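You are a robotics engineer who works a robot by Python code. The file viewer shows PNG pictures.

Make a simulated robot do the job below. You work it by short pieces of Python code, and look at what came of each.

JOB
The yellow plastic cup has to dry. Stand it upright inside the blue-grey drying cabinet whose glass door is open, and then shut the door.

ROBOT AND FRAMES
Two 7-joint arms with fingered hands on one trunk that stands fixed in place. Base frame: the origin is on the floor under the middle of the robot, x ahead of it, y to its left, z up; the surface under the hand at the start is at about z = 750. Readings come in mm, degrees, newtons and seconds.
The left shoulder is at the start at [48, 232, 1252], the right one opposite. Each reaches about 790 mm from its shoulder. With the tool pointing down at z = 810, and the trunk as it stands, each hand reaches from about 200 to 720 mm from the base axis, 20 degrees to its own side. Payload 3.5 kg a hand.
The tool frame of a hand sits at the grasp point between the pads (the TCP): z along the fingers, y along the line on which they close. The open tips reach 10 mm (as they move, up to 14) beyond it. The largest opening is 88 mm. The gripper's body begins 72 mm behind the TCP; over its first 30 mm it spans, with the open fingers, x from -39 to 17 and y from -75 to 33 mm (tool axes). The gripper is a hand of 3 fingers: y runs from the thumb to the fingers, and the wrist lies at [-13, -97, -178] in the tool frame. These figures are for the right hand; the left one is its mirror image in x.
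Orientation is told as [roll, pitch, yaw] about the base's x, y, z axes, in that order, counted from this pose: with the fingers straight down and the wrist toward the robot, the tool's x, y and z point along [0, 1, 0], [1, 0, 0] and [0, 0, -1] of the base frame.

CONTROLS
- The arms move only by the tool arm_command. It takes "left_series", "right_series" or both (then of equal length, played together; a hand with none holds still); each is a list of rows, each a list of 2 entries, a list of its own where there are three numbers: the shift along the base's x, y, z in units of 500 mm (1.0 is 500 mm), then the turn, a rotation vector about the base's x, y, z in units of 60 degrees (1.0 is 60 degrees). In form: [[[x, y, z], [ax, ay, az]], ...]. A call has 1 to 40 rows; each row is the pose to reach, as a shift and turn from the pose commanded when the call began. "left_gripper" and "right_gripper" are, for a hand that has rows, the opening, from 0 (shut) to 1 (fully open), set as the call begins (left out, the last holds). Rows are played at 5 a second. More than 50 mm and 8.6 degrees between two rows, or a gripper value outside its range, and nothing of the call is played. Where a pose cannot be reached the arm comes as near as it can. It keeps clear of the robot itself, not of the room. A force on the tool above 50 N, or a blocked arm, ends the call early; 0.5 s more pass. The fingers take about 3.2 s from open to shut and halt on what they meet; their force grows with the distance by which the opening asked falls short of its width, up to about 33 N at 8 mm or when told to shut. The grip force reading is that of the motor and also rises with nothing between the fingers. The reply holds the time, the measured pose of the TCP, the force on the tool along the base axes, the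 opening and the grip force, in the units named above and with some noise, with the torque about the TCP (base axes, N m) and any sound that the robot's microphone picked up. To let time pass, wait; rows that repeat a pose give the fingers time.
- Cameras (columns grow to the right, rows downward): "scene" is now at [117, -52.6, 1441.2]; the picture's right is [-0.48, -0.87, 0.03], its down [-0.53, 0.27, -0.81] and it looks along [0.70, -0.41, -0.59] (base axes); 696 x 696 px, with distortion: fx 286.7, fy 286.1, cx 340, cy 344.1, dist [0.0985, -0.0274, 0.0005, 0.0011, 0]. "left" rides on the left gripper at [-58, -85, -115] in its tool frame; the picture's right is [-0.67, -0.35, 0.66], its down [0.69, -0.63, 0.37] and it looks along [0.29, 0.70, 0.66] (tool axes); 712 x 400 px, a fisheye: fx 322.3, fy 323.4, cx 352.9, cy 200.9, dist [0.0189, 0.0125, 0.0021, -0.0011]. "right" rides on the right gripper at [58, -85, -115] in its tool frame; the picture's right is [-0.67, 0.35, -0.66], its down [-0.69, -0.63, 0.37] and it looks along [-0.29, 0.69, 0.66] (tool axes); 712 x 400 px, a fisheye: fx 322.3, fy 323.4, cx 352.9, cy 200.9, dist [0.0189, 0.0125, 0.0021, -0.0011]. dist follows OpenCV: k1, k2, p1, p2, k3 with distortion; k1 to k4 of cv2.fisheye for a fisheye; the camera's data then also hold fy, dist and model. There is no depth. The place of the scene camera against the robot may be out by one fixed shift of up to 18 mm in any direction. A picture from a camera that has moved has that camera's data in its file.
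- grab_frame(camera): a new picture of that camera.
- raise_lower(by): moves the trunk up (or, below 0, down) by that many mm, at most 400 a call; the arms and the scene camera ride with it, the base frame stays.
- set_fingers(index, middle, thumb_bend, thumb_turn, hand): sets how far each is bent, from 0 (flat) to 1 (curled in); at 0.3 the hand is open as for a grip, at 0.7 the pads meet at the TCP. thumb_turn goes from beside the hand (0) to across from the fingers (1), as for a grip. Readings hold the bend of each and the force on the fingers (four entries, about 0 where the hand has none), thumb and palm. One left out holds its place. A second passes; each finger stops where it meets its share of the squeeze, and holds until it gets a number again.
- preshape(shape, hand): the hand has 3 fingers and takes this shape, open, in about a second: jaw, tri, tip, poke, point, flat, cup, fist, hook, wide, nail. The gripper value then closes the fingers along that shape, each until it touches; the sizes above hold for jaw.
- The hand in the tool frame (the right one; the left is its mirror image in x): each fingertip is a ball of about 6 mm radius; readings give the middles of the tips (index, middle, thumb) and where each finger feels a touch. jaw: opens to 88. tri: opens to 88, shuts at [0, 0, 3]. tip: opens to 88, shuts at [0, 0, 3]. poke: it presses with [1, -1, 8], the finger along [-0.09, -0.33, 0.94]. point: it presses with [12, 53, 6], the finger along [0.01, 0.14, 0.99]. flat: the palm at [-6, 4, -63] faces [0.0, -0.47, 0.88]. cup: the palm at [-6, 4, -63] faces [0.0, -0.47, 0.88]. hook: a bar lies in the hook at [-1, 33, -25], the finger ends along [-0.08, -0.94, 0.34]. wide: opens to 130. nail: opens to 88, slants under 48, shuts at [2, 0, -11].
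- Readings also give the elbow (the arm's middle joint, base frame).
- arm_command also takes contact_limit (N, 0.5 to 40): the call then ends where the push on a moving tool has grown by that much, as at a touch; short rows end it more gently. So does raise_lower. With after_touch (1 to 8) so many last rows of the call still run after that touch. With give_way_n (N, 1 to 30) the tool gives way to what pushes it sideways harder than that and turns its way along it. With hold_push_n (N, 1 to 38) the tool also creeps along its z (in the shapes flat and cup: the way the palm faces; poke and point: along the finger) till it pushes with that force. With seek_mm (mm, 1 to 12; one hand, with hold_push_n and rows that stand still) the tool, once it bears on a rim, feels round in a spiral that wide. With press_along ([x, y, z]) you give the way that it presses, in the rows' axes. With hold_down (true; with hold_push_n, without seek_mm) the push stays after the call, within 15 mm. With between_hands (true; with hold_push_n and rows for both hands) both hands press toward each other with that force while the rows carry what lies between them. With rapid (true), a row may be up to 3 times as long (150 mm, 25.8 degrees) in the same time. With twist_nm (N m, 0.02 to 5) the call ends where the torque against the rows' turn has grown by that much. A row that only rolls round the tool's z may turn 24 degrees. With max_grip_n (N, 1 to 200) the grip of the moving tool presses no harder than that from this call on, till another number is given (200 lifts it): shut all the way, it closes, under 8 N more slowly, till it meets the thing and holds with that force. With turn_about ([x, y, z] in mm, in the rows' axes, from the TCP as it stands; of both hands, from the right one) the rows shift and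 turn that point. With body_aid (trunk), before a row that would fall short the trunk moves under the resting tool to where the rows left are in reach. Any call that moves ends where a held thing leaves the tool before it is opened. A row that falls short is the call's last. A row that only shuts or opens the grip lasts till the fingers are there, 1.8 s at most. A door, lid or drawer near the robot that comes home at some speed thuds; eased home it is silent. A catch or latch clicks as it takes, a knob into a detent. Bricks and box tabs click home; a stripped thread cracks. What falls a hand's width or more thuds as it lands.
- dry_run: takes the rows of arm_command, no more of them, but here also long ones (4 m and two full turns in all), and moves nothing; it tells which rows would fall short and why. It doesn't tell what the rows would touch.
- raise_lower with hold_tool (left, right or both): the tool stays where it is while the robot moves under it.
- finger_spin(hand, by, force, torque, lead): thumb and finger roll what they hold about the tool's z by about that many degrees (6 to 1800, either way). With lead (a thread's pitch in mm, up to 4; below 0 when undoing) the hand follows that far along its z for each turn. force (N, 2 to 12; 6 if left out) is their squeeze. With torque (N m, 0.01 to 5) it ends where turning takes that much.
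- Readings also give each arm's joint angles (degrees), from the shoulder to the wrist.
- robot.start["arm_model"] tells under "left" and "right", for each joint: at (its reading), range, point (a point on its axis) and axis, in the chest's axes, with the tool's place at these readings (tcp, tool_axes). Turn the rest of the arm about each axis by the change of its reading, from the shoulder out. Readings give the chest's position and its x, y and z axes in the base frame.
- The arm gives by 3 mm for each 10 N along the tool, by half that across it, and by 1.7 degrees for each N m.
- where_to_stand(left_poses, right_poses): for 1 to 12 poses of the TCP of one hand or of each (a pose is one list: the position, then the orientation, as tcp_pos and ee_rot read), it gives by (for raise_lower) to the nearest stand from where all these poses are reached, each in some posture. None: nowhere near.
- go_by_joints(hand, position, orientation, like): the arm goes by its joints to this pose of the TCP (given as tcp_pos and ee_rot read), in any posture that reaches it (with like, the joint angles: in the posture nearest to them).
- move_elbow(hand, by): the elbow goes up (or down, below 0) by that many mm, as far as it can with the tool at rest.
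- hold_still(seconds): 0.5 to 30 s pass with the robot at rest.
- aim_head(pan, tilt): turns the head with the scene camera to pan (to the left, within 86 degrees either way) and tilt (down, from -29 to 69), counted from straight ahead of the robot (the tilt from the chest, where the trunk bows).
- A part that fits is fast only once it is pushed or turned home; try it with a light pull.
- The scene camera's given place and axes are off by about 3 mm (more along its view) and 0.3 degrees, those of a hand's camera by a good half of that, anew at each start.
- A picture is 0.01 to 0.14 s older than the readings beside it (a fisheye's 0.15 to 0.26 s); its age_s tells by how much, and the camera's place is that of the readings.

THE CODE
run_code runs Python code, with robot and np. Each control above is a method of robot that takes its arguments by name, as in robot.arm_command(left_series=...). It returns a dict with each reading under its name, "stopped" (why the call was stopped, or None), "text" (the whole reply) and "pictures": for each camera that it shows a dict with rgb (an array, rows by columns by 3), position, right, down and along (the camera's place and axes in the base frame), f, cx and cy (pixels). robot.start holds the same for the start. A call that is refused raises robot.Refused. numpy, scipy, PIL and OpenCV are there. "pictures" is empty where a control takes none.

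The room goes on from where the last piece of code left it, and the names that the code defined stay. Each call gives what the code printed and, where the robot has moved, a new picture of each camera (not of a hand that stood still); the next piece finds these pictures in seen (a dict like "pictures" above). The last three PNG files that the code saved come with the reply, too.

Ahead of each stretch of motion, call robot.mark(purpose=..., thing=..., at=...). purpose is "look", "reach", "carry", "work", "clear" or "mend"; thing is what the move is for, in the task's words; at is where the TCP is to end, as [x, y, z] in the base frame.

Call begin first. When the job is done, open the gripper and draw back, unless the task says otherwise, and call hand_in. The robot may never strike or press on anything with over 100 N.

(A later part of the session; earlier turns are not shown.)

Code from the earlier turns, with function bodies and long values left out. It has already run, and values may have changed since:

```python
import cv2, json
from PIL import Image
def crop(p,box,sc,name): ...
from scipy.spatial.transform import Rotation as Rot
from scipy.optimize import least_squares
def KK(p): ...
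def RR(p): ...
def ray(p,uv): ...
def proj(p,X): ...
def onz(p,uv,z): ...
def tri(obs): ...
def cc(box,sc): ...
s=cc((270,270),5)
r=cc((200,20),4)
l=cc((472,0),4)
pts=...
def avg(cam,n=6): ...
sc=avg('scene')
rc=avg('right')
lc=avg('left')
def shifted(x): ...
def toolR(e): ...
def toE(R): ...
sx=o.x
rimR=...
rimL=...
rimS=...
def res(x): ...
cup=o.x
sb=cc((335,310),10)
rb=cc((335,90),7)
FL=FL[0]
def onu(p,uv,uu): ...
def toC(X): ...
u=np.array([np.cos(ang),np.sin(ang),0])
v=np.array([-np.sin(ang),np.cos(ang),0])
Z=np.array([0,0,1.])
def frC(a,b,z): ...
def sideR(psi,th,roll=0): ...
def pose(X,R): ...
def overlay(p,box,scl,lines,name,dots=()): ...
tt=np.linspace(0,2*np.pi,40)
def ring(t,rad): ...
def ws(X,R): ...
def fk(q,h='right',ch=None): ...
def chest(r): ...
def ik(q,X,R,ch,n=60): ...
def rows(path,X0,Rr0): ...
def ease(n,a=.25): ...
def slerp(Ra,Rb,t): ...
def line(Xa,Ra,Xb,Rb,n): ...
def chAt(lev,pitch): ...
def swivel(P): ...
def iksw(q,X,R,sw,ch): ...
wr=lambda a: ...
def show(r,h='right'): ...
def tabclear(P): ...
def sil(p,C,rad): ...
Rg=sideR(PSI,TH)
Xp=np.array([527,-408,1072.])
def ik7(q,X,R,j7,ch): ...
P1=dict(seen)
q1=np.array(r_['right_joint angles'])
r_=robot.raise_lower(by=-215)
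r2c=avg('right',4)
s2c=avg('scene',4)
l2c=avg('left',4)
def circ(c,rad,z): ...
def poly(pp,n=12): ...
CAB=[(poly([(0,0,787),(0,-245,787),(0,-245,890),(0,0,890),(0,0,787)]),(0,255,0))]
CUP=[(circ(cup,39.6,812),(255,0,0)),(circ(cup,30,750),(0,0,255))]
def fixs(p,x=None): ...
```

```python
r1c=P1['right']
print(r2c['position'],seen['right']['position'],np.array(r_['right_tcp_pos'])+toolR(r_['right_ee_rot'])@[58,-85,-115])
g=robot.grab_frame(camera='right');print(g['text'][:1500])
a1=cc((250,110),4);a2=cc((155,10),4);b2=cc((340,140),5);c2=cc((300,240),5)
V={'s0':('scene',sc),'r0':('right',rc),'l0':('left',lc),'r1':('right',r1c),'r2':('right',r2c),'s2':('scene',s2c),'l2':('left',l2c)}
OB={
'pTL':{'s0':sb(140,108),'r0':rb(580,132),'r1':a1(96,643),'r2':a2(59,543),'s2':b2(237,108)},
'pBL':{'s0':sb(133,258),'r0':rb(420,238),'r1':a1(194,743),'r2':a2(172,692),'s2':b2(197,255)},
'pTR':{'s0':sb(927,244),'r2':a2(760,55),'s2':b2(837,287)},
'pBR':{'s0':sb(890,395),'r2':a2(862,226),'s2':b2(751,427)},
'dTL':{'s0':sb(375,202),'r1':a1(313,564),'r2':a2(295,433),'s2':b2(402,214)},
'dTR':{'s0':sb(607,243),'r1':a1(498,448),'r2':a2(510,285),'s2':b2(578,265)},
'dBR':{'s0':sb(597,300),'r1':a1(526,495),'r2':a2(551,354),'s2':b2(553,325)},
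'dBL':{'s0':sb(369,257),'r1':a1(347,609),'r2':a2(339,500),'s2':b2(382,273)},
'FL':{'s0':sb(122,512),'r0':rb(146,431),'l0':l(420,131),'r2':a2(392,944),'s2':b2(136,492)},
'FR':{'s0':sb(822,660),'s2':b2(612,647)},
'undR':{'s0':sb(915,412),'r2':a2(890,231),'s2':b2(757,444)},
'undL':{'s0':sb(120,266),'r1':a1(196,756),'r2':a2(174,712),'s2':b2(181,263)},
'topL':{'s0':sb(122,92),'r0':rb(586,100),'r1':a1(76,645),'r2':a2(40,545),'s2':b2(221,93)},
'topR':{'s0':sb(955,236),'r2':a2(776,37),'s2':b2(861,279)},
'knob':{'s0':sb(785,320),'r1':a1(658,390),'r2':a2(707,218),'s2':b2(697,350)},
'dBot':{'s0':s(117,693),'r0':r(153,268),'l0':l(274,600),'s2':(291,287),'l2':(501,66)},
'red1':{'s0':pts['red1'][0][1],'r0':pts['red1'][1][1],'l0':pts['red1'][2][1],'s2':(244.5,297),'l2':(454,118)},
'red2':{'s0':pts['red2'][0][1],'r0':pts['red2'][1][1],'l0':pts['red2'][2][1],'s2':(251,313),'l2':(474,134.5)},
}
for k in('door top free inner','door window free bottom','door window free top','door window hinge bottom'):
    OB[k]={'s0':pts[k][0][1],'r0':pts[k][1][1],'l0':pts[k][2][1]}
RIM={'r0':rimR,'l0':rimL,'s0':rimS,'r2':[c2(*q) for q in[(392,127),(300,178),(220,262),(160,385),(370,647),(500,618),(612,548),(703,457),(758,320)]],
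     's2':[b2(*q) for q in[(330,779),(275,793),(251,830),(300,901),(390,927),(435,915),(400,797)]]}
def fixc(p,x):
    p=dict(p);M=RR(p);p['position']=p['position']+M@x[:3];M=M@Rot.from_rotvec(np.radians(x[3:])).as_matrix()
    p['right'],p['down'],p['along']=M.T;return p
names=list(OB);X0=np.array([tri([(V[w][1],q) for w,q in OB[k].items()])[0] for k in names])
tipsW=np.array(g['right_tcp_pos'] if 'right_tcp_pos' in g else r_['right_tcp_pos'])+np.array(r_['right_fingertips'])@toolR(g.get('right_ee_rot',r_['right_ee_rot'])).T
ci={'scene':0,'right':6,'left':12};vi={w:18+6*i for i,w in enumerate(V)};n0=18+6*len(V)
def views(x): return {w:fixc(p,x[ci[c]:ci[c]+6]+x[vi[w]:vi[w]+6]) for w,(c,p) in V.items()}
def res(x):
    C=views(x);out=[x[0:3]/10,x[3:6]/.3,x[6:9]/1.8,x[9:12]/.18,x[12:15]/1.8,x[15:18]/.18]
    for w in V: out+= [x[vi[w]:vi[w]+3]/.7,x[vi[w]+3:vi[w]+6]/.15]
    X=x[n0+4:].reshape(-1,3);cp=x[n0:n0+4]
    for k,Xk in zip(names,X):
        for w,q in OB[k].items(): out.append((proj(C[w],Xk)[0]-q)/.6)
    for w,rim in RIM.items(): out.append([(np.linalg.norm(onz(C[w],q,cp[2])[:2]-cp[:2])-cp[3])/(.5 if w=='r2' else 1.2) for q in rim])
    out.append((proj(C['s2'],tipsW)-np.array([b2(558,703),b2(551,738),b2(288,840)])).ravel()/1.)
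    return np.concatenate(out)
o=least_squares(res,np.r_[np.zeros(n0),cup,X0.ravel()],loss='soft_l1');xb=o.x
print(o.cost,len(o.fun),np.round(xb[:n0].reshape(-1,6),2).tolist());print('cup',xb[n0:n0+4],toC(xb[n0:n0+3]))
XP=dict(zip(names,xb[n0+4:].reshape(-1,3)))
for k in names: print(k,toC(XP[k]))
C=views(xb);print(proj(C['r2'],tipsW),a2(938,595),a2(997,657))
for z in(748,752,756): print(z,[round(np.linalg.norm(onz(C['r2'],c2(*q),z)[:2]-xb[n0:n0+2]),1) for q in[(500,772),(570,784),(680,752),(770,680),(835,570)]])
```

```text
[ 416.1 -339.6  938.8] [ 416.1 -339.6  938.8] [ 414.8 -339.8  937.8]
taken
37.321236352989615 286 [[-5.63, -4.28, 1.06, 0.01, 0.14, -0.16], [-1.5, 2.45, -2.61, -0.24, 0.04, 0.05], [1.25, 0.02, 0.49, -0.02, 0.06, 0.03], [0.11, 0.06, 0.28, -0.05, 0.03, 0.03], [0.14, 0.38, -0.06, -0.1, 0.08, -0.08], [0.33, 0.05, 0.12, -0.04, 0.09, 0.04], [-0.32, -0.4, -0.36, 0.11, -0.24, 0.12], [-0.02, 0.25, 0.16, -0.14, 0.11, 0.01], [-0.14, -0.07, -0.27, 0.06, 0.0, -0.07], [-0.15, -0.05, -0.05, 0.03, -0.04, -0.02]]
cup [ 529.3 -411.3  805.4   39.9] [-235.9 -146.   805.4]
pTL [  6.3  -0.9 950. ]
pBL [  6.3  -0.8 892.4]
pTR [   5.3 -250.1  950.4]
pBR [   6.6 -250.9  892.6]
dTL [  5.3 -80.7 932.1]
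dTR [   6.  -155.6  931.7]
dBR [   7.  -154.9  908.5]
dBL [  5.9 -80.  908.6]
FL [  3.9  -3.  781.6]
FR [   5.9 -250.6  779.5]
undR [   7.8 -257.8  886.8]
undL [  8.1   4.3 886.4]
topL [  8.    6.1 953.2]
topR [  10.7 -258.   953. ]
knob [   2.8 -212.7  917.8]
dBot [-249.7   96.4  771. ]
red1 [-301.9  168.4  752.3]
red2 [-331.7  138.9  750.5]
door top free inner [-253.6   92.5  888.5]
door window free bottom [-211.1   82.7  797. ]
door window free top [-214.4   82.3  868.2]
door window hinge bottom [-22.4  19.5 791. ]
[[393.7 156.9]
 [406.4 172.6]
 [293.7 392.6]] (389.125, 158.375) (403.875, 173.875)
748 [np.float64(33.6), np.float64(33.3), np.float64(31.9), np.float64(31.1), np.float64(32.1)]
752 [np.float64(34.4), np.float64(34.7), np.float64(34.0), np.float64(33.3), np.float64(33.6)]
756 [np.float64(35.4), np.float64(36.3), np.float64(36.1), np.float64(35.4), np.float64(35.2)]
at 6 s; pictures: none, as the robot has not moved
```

```python
cup=xb[n0:n0+4].copy()
print(proj(r2c,tipsW))
Xc=np.array([527,-408,857.]);Rc=Rg   # commanded pose
Rgr=sideR(44,13)
Xg=np.array([529.4,-410.7,785.])+1.5*Rgr[:,2]
Rpl=sideR(33,13)
p_down=line(Xc,Rc,Xg,Rgr,7)
p_all=p_down+[(frC(a,-135,z),slerp(Rgr,Rpl,min(1,(a+235)/170))) for a,z in[(-230,805),(-210,826),(-170,834),(-130,834),(-90,834),(-50,834),(-10,834),(30,833),(60,832),(80,830),(80,818)]]
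d=robot.dry_run(right_series=rows(p_all,Xc,Rc));print(d['text'])
if d['text'].startswith('every row'):
    robot.mark(purpose='reach',thing='yellow plastic cup',at=Xg.tolist())
    r_=robot.arm_command(right_series=rows(p_down,Xc,Rc),right_gripper=0.8);show(r_)
    Xc,Rc=Xg,Rgr
```

```text
[[392.6 162.9]
 [405.5 178.8]
 [289.1 404.6]]
every row is in reach
right fingertips at the last pose, as now bent (base frame): [[736.0, -693.0, 826.0], [733.0, -694.0, 812.0], [763.0, -555.0, 821.0]]
t 8.8 stopped None
  tcp_pos [531.4, -411.3, 783.4]
  ee_rot [76.9, 0.2, -91.1]
  contact_force [0.5, 0.1, 0.0]
  moment [-0.01, 0.01, 0.0]
  gripper_width 102.4
  finger_force 0.0
  bend [0.25, 0.25, 0.05, 0.98]
  finger forces [0.1, 0.0, 0.0, 0.1, 0.0, 0.0]
  fingertips [[4.6, 56.3, -2.5], [-9.0, 58.2, -0.7], [0.8, -58.8, -3.2]]
  joint angles [18.5, 72.8, -26.9, 131.0, 121.5, 109.9, -34.5]
  elbow [166.7, -518.4, 873.1]
  tcpC [-234.4 -144.5  783.4] elbowC [-416.6 -478.1  873.1]
at 9 s; pictures: scene, right
```

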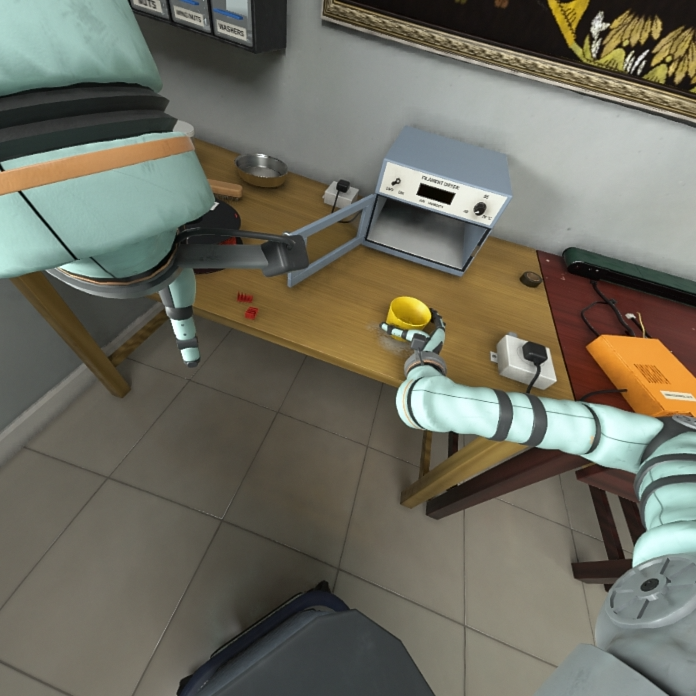

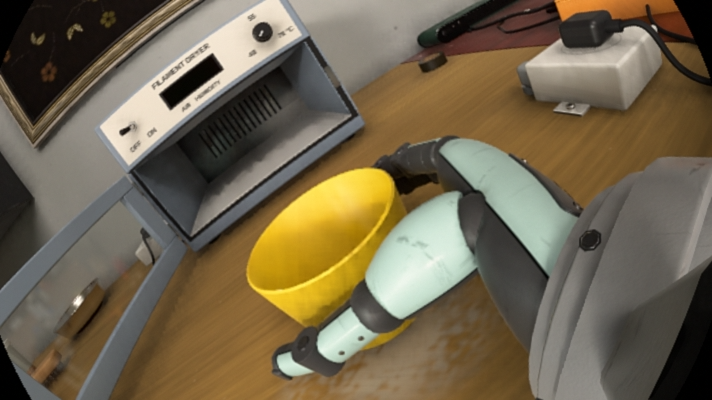

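```python
r3c=avg('right',4);s3c=avg('scene',4)
FR_=lambda p:fixc(p,xb[6:12]);FS_=lambda p:fixc(p,xb[0:6])
CUP=[(circ(cup,cup[3],cup[2]),(255,0,0)),(circ(cup,30,745),(0,0,255))]
CAB=[(poly([(5,-3,781),(5,-250,781),(5,-250,885),(5,-3,885),(5,-3,781)]),(0,255,0))]
tips=lambda r:np.array(r['right_tcp_pos'])+np.array(r['right_fingertips'])@toolR(r['right_ee_rot']).T
overlay(FR_(r3c),(230,130,480,400),4,CUP,'a.png',[(t,(0,255,0)) for t in tips(r_)])
overlay(FR_(r3c),(90,0,380,260),4,CAB,'b.png')
overlay(FS_(s3c),(365,280,465,380),9,CUP,'c.png',[(t,(0,255,0)) for t in tips(r_)])
```

```text
at 9 s; pictures: a.png, b.png, c.png
```

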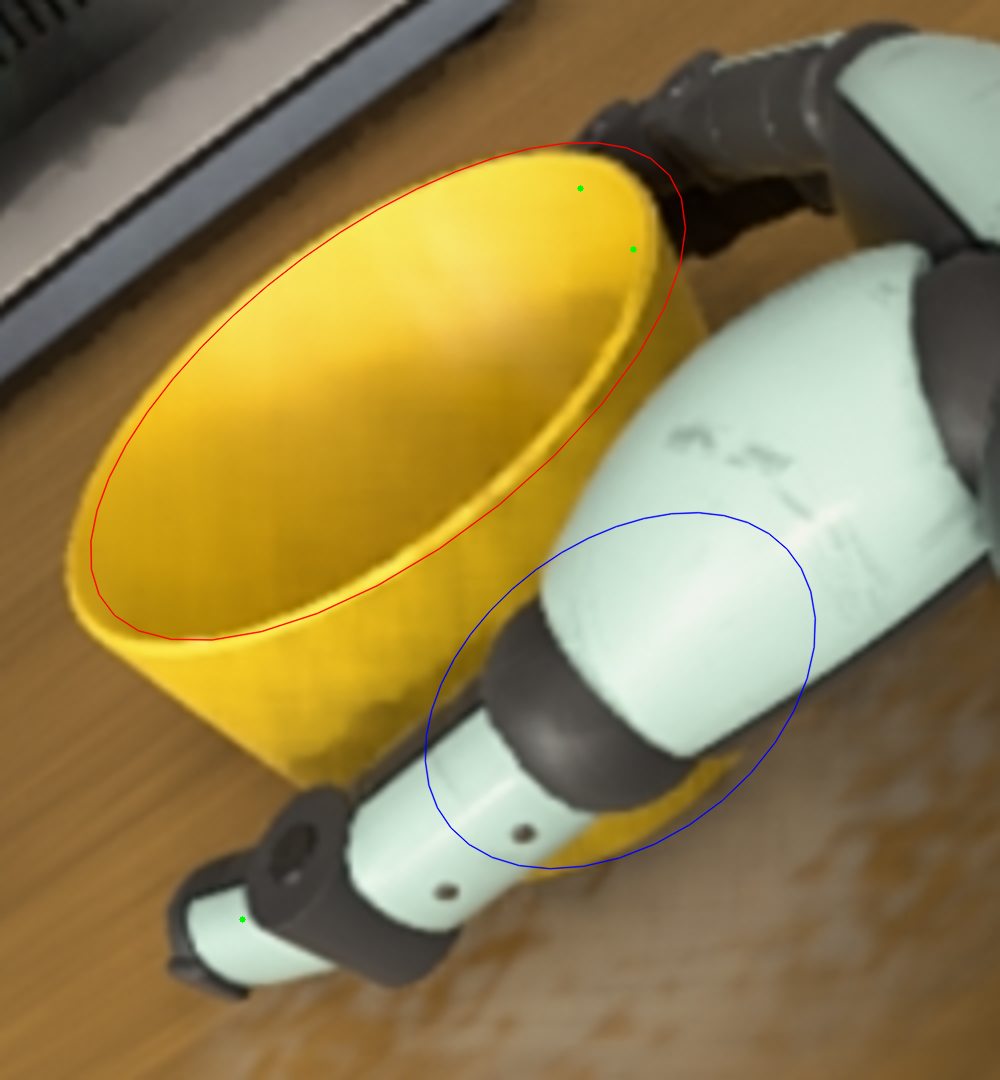

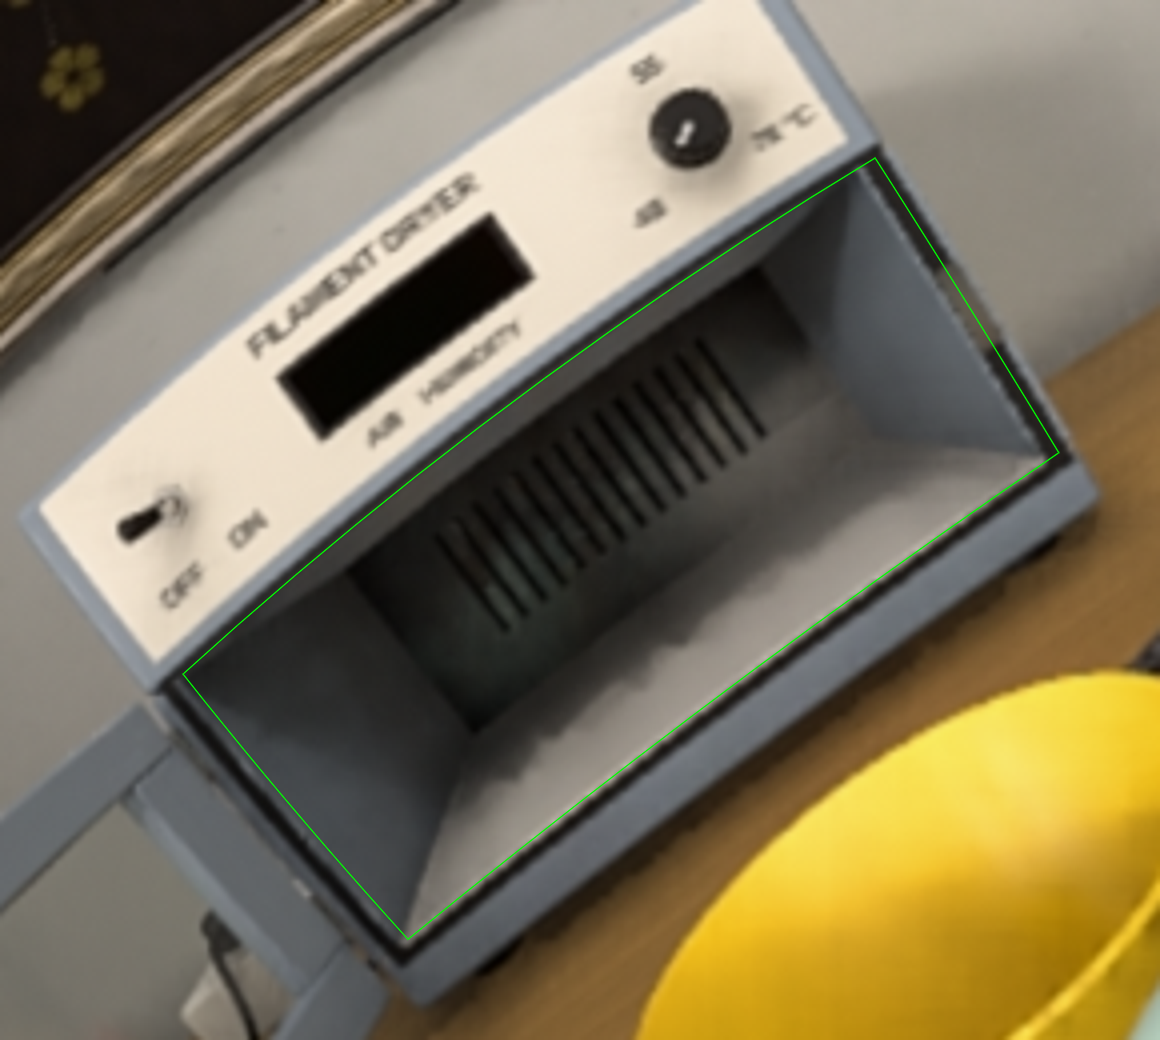

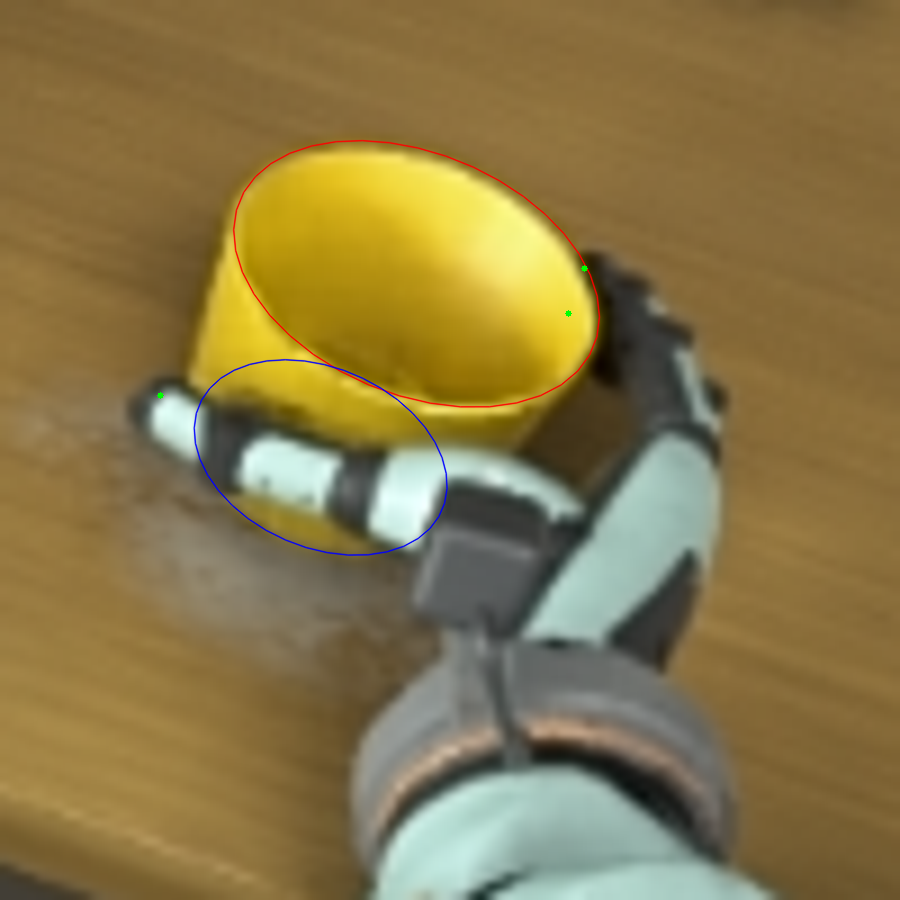

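```python
Z0=[[0,0,0],[0,0,0]]
r_=robot.arm_command(right_series=[Z0],right_gripper=0.0,max_grip_n=10);print(r_['text'])
```

```text
clock: 10.8
left_tcp_pos: [496.1, -33.9, 941.3]
left_ee_rot: [0.1, -0.1, 0.1]
left_contact_force: [-0.2, -0.2, 0.1]
left_mean force: [0.17, -0.04, -0.08]
left_moment: [0.0, 0.0, 0.01]
left_gripper_width: 88.0
left_finger_force: 0.1
left_shape: jaw
left_bend: [0.3, 0.3, 0.3, 0.97]
left_finger forces: [0.0, 0.0, 0.0, 0.0, 0.0, 0.0]
left_fingertips: [[-4.2, 49.0, 2.4], [8.5, 49.2, 3.0], [-0.1, -49.4, 0.7]]
left_joint angles: [146.5, 42.0, -95.3, 111.6, -120.4, 90.6, -105.2]
left_elbow: [371.6, 257.6, 1194.3]
right_tcp_pos: [531.5, -411.3, 783.3]
right_ee_rot: [77.0, 0.2, -91.1]
right_contact_force: [-0.1, 0.3, 0.1]
right_mean force: [0.08, -0.01, 0.12]
right_moment: [0.0, -0.02, -0.02]
right_gripper_width: 76.1
right_finger_force: 10.1
right_shape: wide
right_bend: [0.35, 0.39, 0.35, 0.98]
right_finger forces: [5.9, 3.9, 0.0, 0.0, 9.5, 0.0]
right_fingertips: [[5.4, 43.9, 3.6], [-9.5, 40.2, 3.8], [-0.7, -41.6, 2.5]]
right_touch: [[6.5, 35.6, -13.4], [-9.2, 36.1, 3.0], [1.5, -33.8, -16.2]]
right_joint angles: [18.5, 72.8, -27.0, 131.0, 121.5, 109.8, -34.5]
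right_elbow: [167.0, -517.3, 871.8]
right joints allow a turn about the tool's z of: [170.0, -360.0]
trunk travel left (down, up): [-87.0, 368.0]
chest position: [79.2, -1.7, 993.5]
chest axes: [[0.9371, 0.0005, -0.3491], [0.0, 1.0, 0.0015], [0.3491, -0.0014, 0.9371]]
head pan, tilt: [-29.1, 32.9]
at 11 s; pictures: scene, right
```

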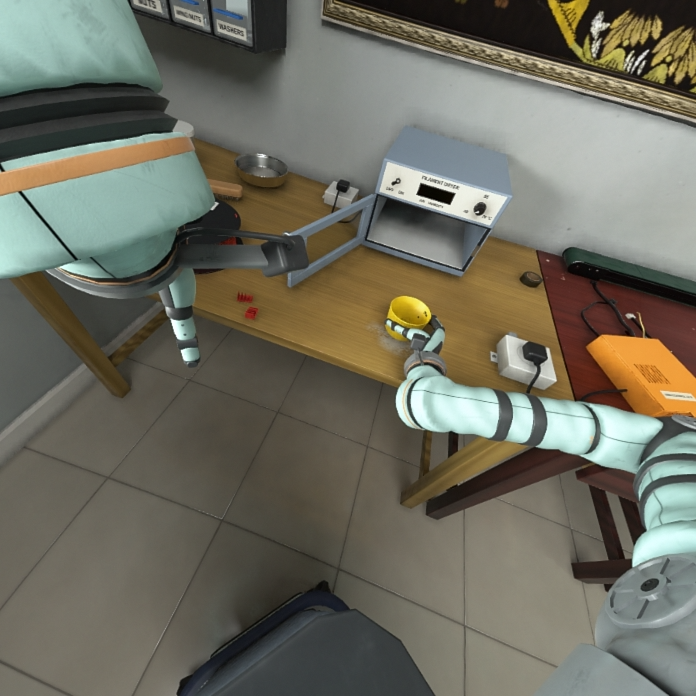

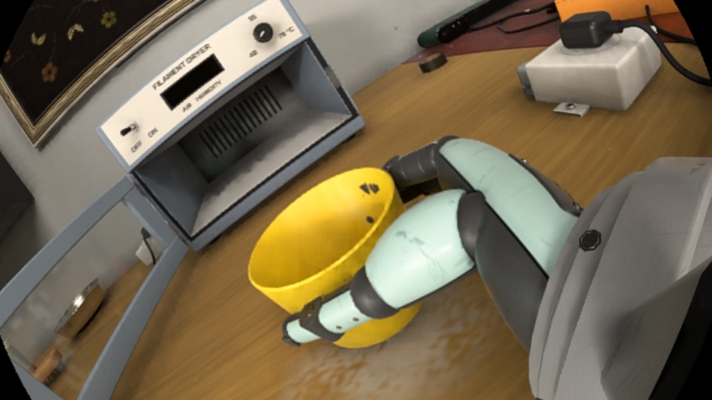

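```python
r4c=avg('right',3);rgrip=r_
from scipy.interpolate import CubicSpline, PchipInterpolator
def smooth(wps,n,a=.25):
    wps=np.array(wps,float);d=np.r_[0,np.cumsum(np.linalg.norm(np.diff(wps[:,:3],axis=0),axis=1))]
    return PchipInterpolator(d/d[-1],wps)(ease(n,a))
def toC(X): X=np.array(X,float);return np.array([(X-FL)@u,(X-FL)@v,X[2]])
c0=toC(Xc)
W_=smooth([[*c0,44],[c0[0]+4,c0[1],805,44],[c0[0]+40,-143,830,42],[-120,-138,834,36],[-65,-134,834,33]],12)
p_c=[(frC(*w[:3]),sideR(w[3],13)) for w in W_]
d=robot.dry_run(right_series=rows(p_c,Xc,Rc));print(d['text'])
if d['text'].startswith('every row'):
    robot.mark(purpose='carry',thing='yellow plastic cup',at=frC(80,-130,820).tolist())
    r_=robot.arm_command(right_series=rows(p_c,Xc,Rc));show(r_);print(r_.get('right_touch'))
    Xc,Rc=p_c[-1]
```

```text
every row is in reach
right fingertips at the last pose, as now bent (base frame): [[654.0, -568.0, 838.0], [651.0, -563.0, 825.0], [670.0, -483.0, 833.0]]
t 13.7 stopped None
  tcp_pos [658.7, -523.5, 832.3]
  ee_rot [76.9, 0.1, -102.1]
  contact_force [0.0, -0.6, -0.3]
  moment [0.02, -0.03, -0.03]
  gripper_width 76.4
  finger_force 10.2
  bend [0.35, 0.39, 0.35, 0.98]
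  finger forces [6.6, 3.7, 0.0, 0.0, 10.2, 0.0]
  fingertips [[5.4, 43.9, 3.6], [-8.7, 40.6, 4.0], [0.0, -43.0, 2.9]]
  joint angles [38.6, 69.3, -21.6, 99.4, 142.4, 92.6, -37.5]
  elbow [238.4, -499.4, 875.5]
  tcpC [ -65.1 -133.8  832.3] elbowC [-379.3 -414.   875.5]
[[7.2, 34.8, -13.2], [-8.8, 36.4, 3.0], [2.0, -35.0, -15.9]]
at 14 s; pictures: scene, right
```

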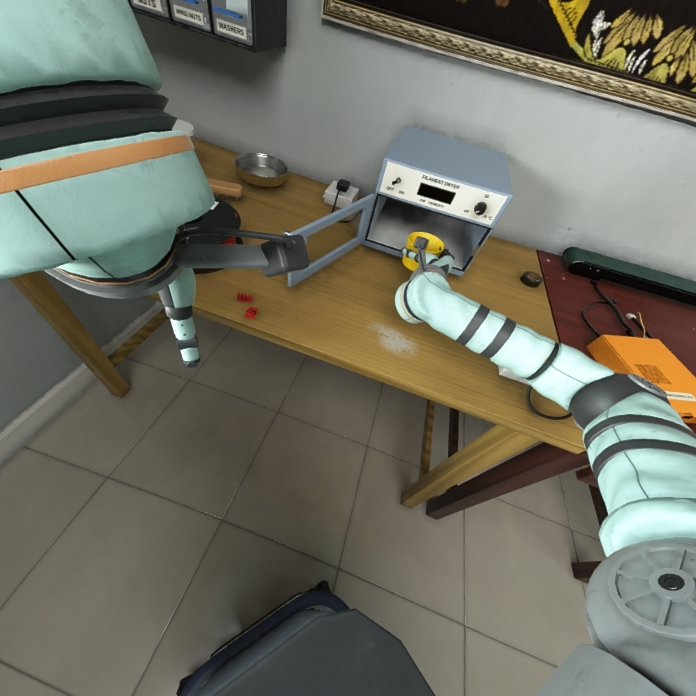

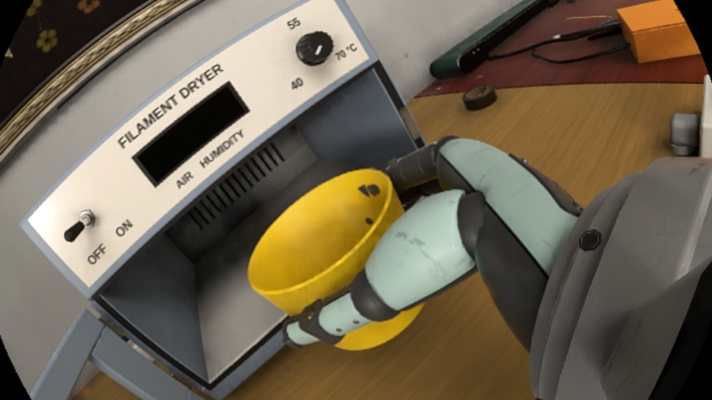

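```python
r5c=avg('right',4);s5c=avg('scene',4);r5=r_
def ymask(p):
    h=cv2.cvtColor(p['rgb'],cv2.COLOR_RGB2HSV);return ((h[...,0]>=21)&(h[...,0]<=32)&(h[...,1]>120)).astype(np.uint8)
im=cv2.resize(r5c['rgb'][150:370,235:440],None,fx=5,fy=5,interpolation=cv2.INTER_CUBIC)
for p,c in((r3c,(0,0,255)),(r4c,(255,0,0))):
    m=cv2.resize(ymask(p)[150:370,235:440]*255,None,fx=5,fy=5,interpolation=cv2.INTER_LINEAR)>127
    cs,_=cv2.findContours(m.astype(np.uint8),cv2.RETR_EXTERNAL,cv2.CHAIN_APPROX_NONE);cv2.drawContours(im,cs,-1,c,1)
Image.fromarray(im).save('a.png')
overlay(FR_(r5c),(0,0,440,400),3,CAB,'b.png',[(XP[k],(255,0,0)) for k in('pTL','pBL','pBR','dTL','dTR','dBR','dBL','knob')])
overlay(FS_(s5c),(350,160,510,340),6,CAB,'c.png',[(t,(0,255,0)) for t in tips(r_)])
```

```text
at 14 s; pictures: a.png, b.png, c.png
```

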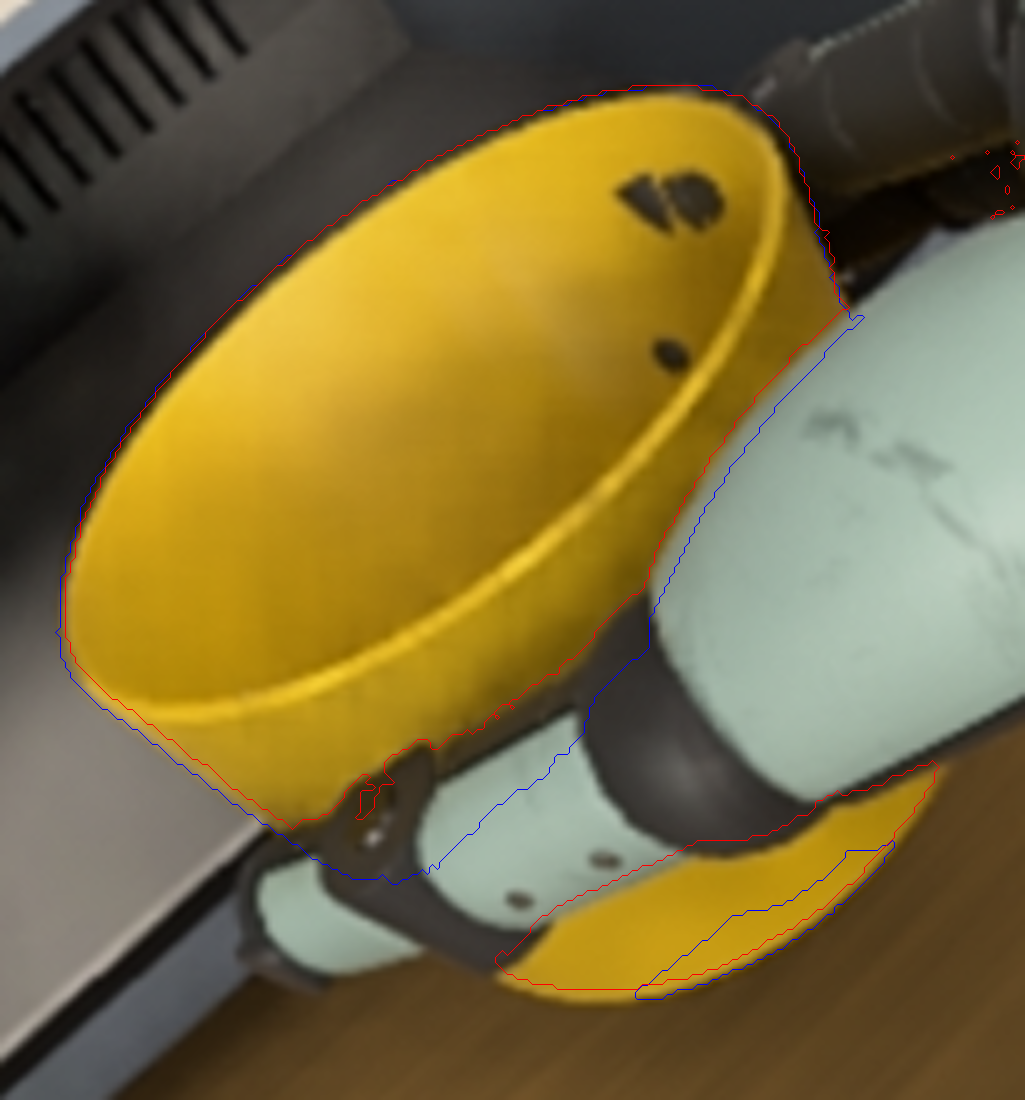

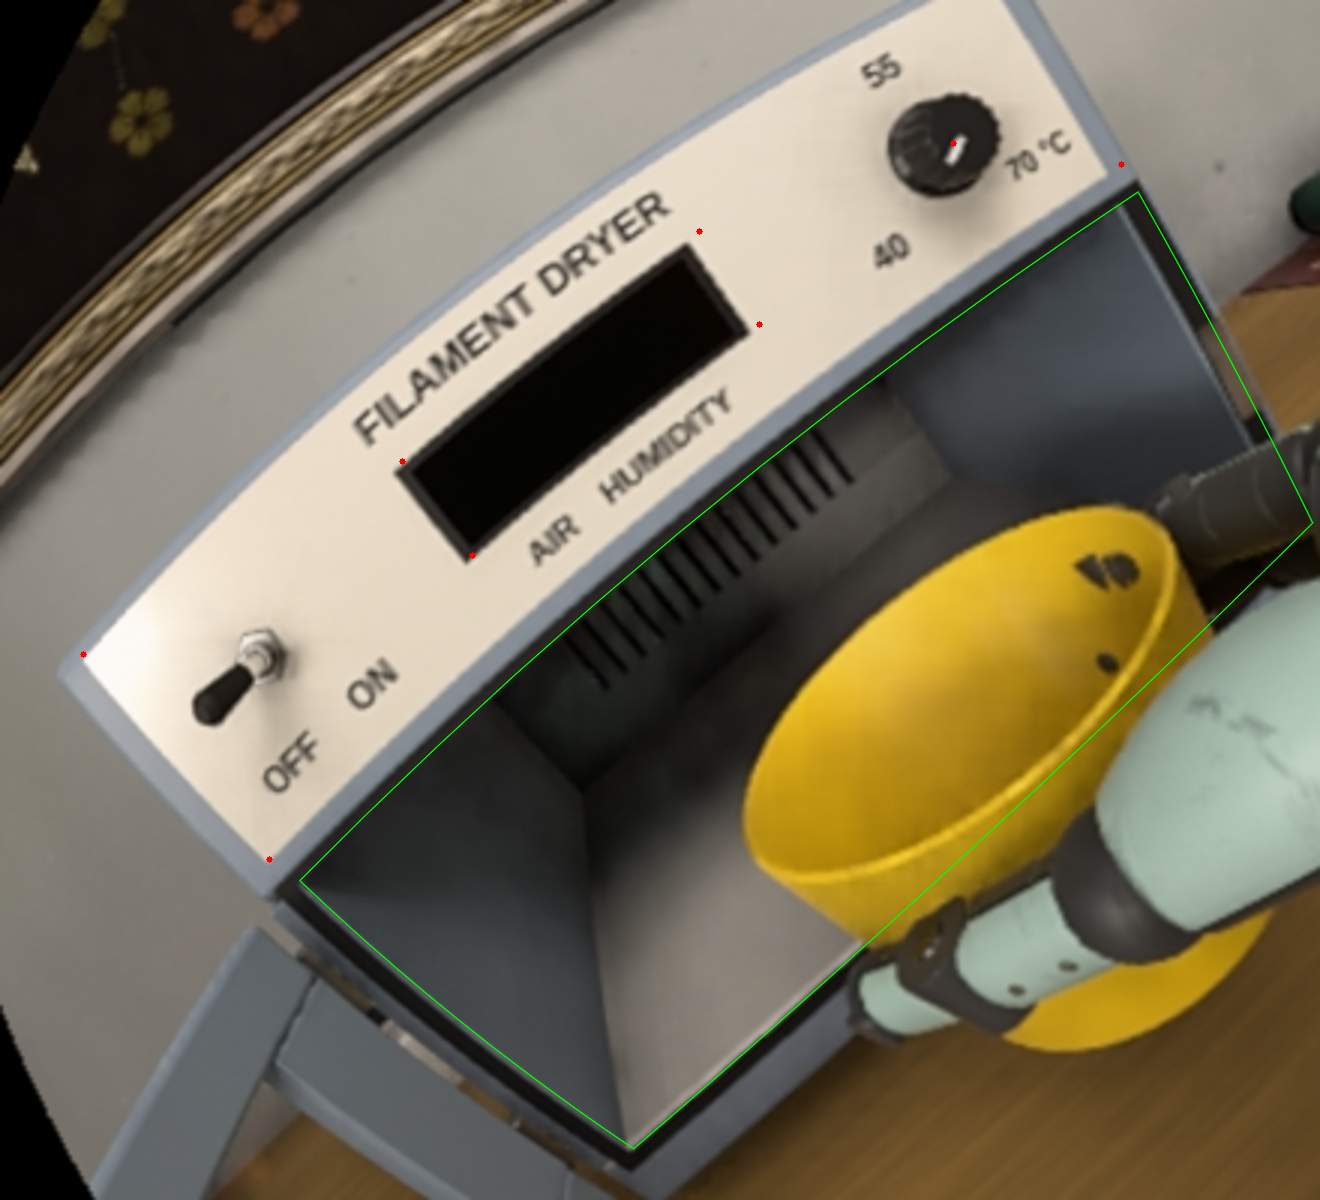

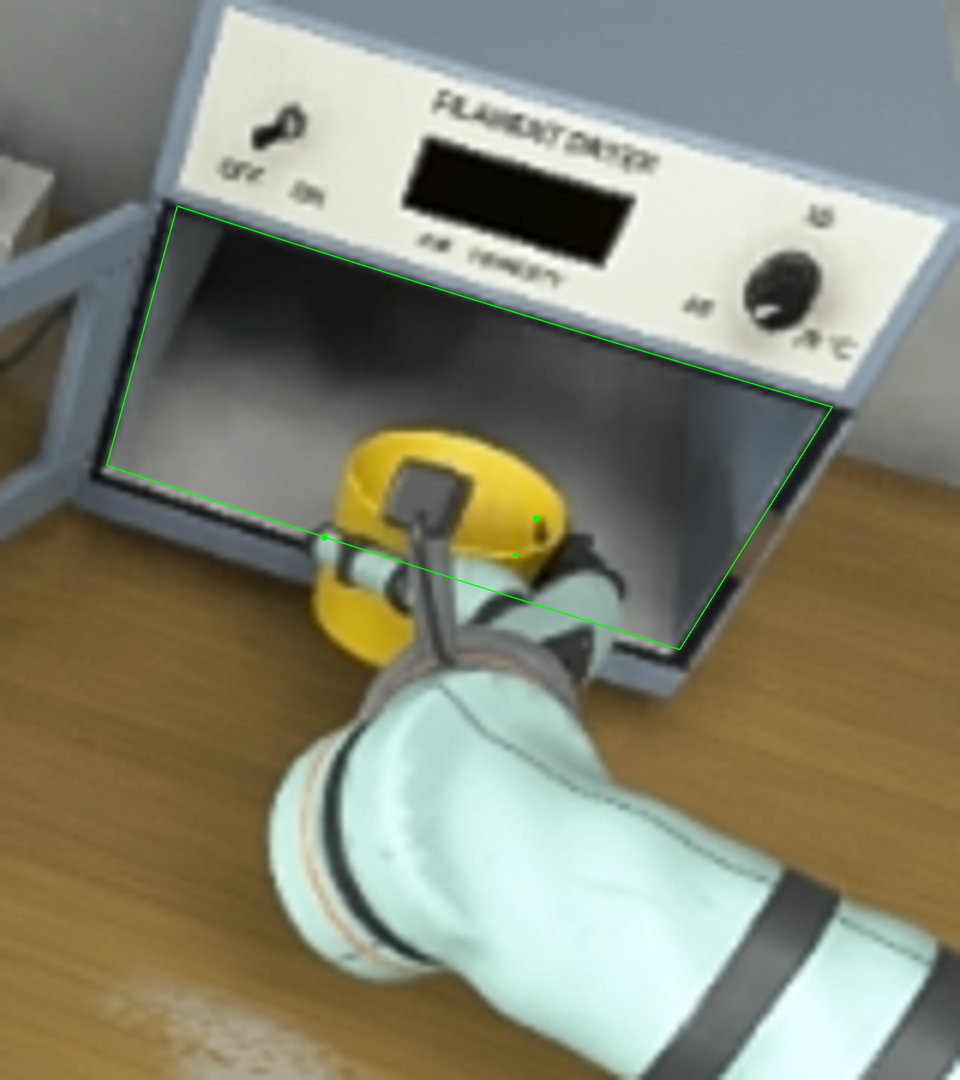

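```python
c0=toC(Xc)
W_=smooth([[*c0,33],[0,-130,833,33],[55,-127,832,33],[82,-126,830,33]],11)
p_i=[(frC(*w[:3]),sideR(w[3],13)) for w in W_]
d=robot.dry_run(right_series=rows(p_i+[(frC(82,-126,812),Rpl)],Xc,Rc));print(d['text'])
if d['text'].startswith('every row'):
    r_=robot.arm_command(right_series=rows(p_i,Xc,Rc));show(r_)
    Xc,Rc=p_i[-1]
    if r_['stopped'] is None and np.linalg.norm(r_['right_contact_force'])<3 and np.linalg.norm(r_['right_tcp_pos']-Xc)<5:
        r_=robot.arm_command(right_series=[[[0,0,-k*3/500],[0,0,0]] for k in range(1,7)],contact_limit=2.5);print(r_['text'])
```

```text
every row is in reach
right fingertips at the last pose, as now bent (base frame): [[764.0, -666.0, 816.0], [762.0, -662.0, 802.0], [780.0, -581.0, 811.0]]
t 16.3 stopped None
  tcp_pos [767.3, -622.2, 830.4]
  ee_rot [76.9, 0.1, -102.0]
  contact_force [0.0, 0.3, -0.1]
  moment [-0.01, 0.05, 0.04]
  gripper_width 76.0
  finger_force 9.9
  bend [0.34, 0.4, 0.34, 0.98]
  finger forces [9.7, 1.9, 0.0, 0.1, 11.4, 0.0]
  fingertips [[4.8, 42.6, 3.7], [-9.7, 37.6, 4.6], [0.5, -45.0, 2.8]]
  joint angles [61.3, 56.5, -21.1, 50.1, 149.7, 52.9, -32.3]
  elbow [330.8, -440.1, 875.8]
  tcpC [  81.5 -126.8  830.4] elbowC [-355.9 -306.7  875.8]
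clock: 18.2
left_tcp_pos: [496.1, -33.8, 941.2]
left_ee_rot: [0.1, -0.1, 0.1]
left_contact_force: [0.9, -0.4, -0.8]
left_moment: [-0.01, -0.01, -0.01]
left_gripper_width: 88.0
left_finger_force: 0.1
left_shape: jaw
left_bend: [0.3, 0.3, 0.3, 0.97]
left_finger forces: [0.1, 0.0, 0.0, 0.0, 0.0, 0.1]
left_fingertips: [[-4.2, 49.0, 2.4], [8.5, 49.2, 3.0], [-0.1, -49.4, 0.7]]
left_joint angles: [146.6, 42.1, -95.2, 111.7, -120.3, 90.7, -105.1]
left_elbow: [370.0, 253.8, 1198.4]
right_tcp_pos: [768.6, -622.9, 813.1]
right_ee_rot: [76.9, 0.0, -102.1]
right_contact_force: [0.0, 0.6, 0.5]
right_moment: [-0.05, -0.02, 0.04]
right_gripper_width: 76.0
right_finger_force: 9.9
right_shape: wide
right_bend: [0.34, 0.4, 0.34, 0.98]
right_finger forces: [9.3, 1.9, 0.0, 0.0, 11.2, 0.0]
right_fingertips: [[5.2, 43.2, 3.8], [-8.8, 37.7, 3.8], [0.5, -45.0, 2.8]]
right_touch: [[6.3, 33.2, -13.4], [-9.1, 34.8, 3.1], [1.3, -36.8, -16.0]]
right_joint angles: [61.3, 54.8, -21.0, 47.4, 147.4, 50.8, -29.4]
right_elbow: [331.5, -431.6, 869.9]
right joints allow a turn about the tool's z of: [80.0, -60.0]
trunk travel left (down, up): [-87.0, 367.0]
chest position: [79.6, -1.2, 993.7]
chest axes: [[0.9366, 0.0005, -0.3503], [0.0, 1.0, 0.0014], [0.3503, -0.0013, 0.9366]]
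head pan, tilt: [-29.1, 32.9]
stopped in row 6 (right hand): the force on the tool changed by as much as was asked; the commanded pose now lies on the row's line, as far along as the tool got
at 18 s; pictures: scene, right
```

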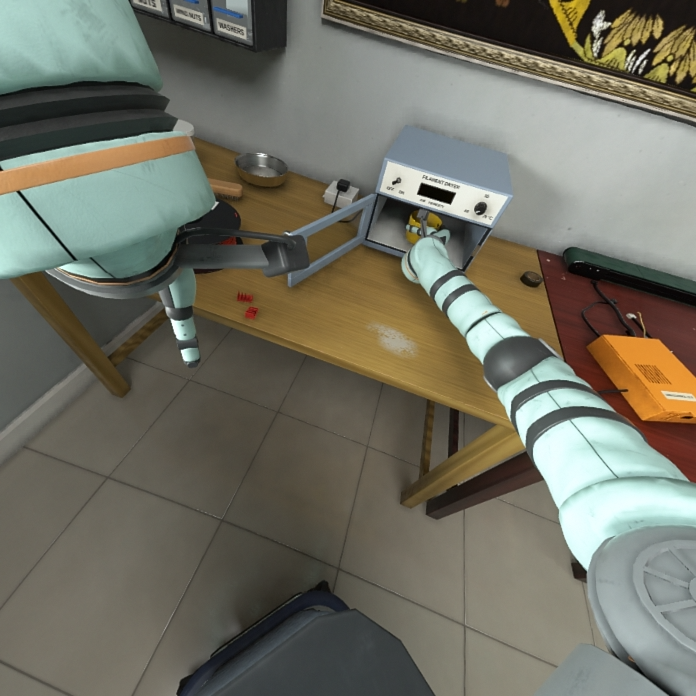

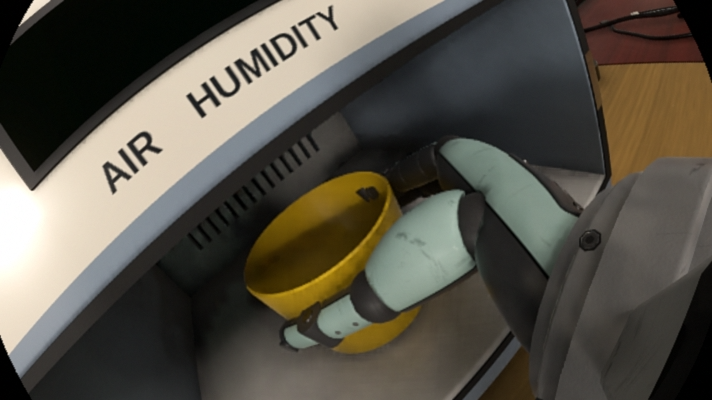

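```python
r6c=avg('right',5);s6c=avg('scene',4);r6=r_
def bright(p,g=.6): return dict(p,rgb=(255*(p['rgb']/255.)**g).astype(np.uint8))
crop(bright(r6c),(225,140,455,380),5,'a.png')
d3=cc((230,130),4);d5=cc((235,150),5)
rim3=[d3(*q) for q in[(545,152),(400,195),(250,298),(120,450),(67,570),(100,640),(190,657),(330,615),(470,532),(590,405),(650,280),(640,180)]]
rim5=[d5(*q) for q in[(680,96),(500,138),(300,252),(140,430),(66,620),(100,700),(200,725),(370,675),(530,572),(680,428),(775,260),(765,130)]]
def fitrim(p,rim,c0,rad=39.8,tilt=True):
    def f(x):
        n=np.array([x[3],x[4],1]) if tilt else Z;n=n/np.linalg.norm(n);o=[]
        for q in rim:
            d=ray(p,q);X=p['position']+d*((x[:3]-p['position'])@n)/(d@n);o.append(np.linalg.norm(X-x[:3])-rad)
        return o
    o=least_squares(f,np.r_[c0,0,0],x_scale=[1,1,1,.01,.01]);return o.x[:3],np.degrees(o.x[3:]),np.abs(o.fun).max()
print(fitrim(FR_(r3c),rim3,cup[:3]),fitrim(FR_(r3c),rim3,cup[:3],tilt=False));print(fitrim(FR_(r5c),rim5,np.array(r5['right_tcp_pos'])+23*Z))
crop(bright(s6c,.8),(380,190,480,290),9,'b.png')
```

```text
(array([ 531. , -408.8,  805.7]), array([0.8, 0.9]), np.float64(1.1330277310118575)) (array([ 530.6, -408.9,  805.8]), array([0., 0.]), np.float64(1.8369351203102013))
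(array([ 662.1, -524.3,  853.2]), array([0.4, 1.1]), np.float64(1.2519894887817244))
at 18 s; pictures: a.png, b.png
```

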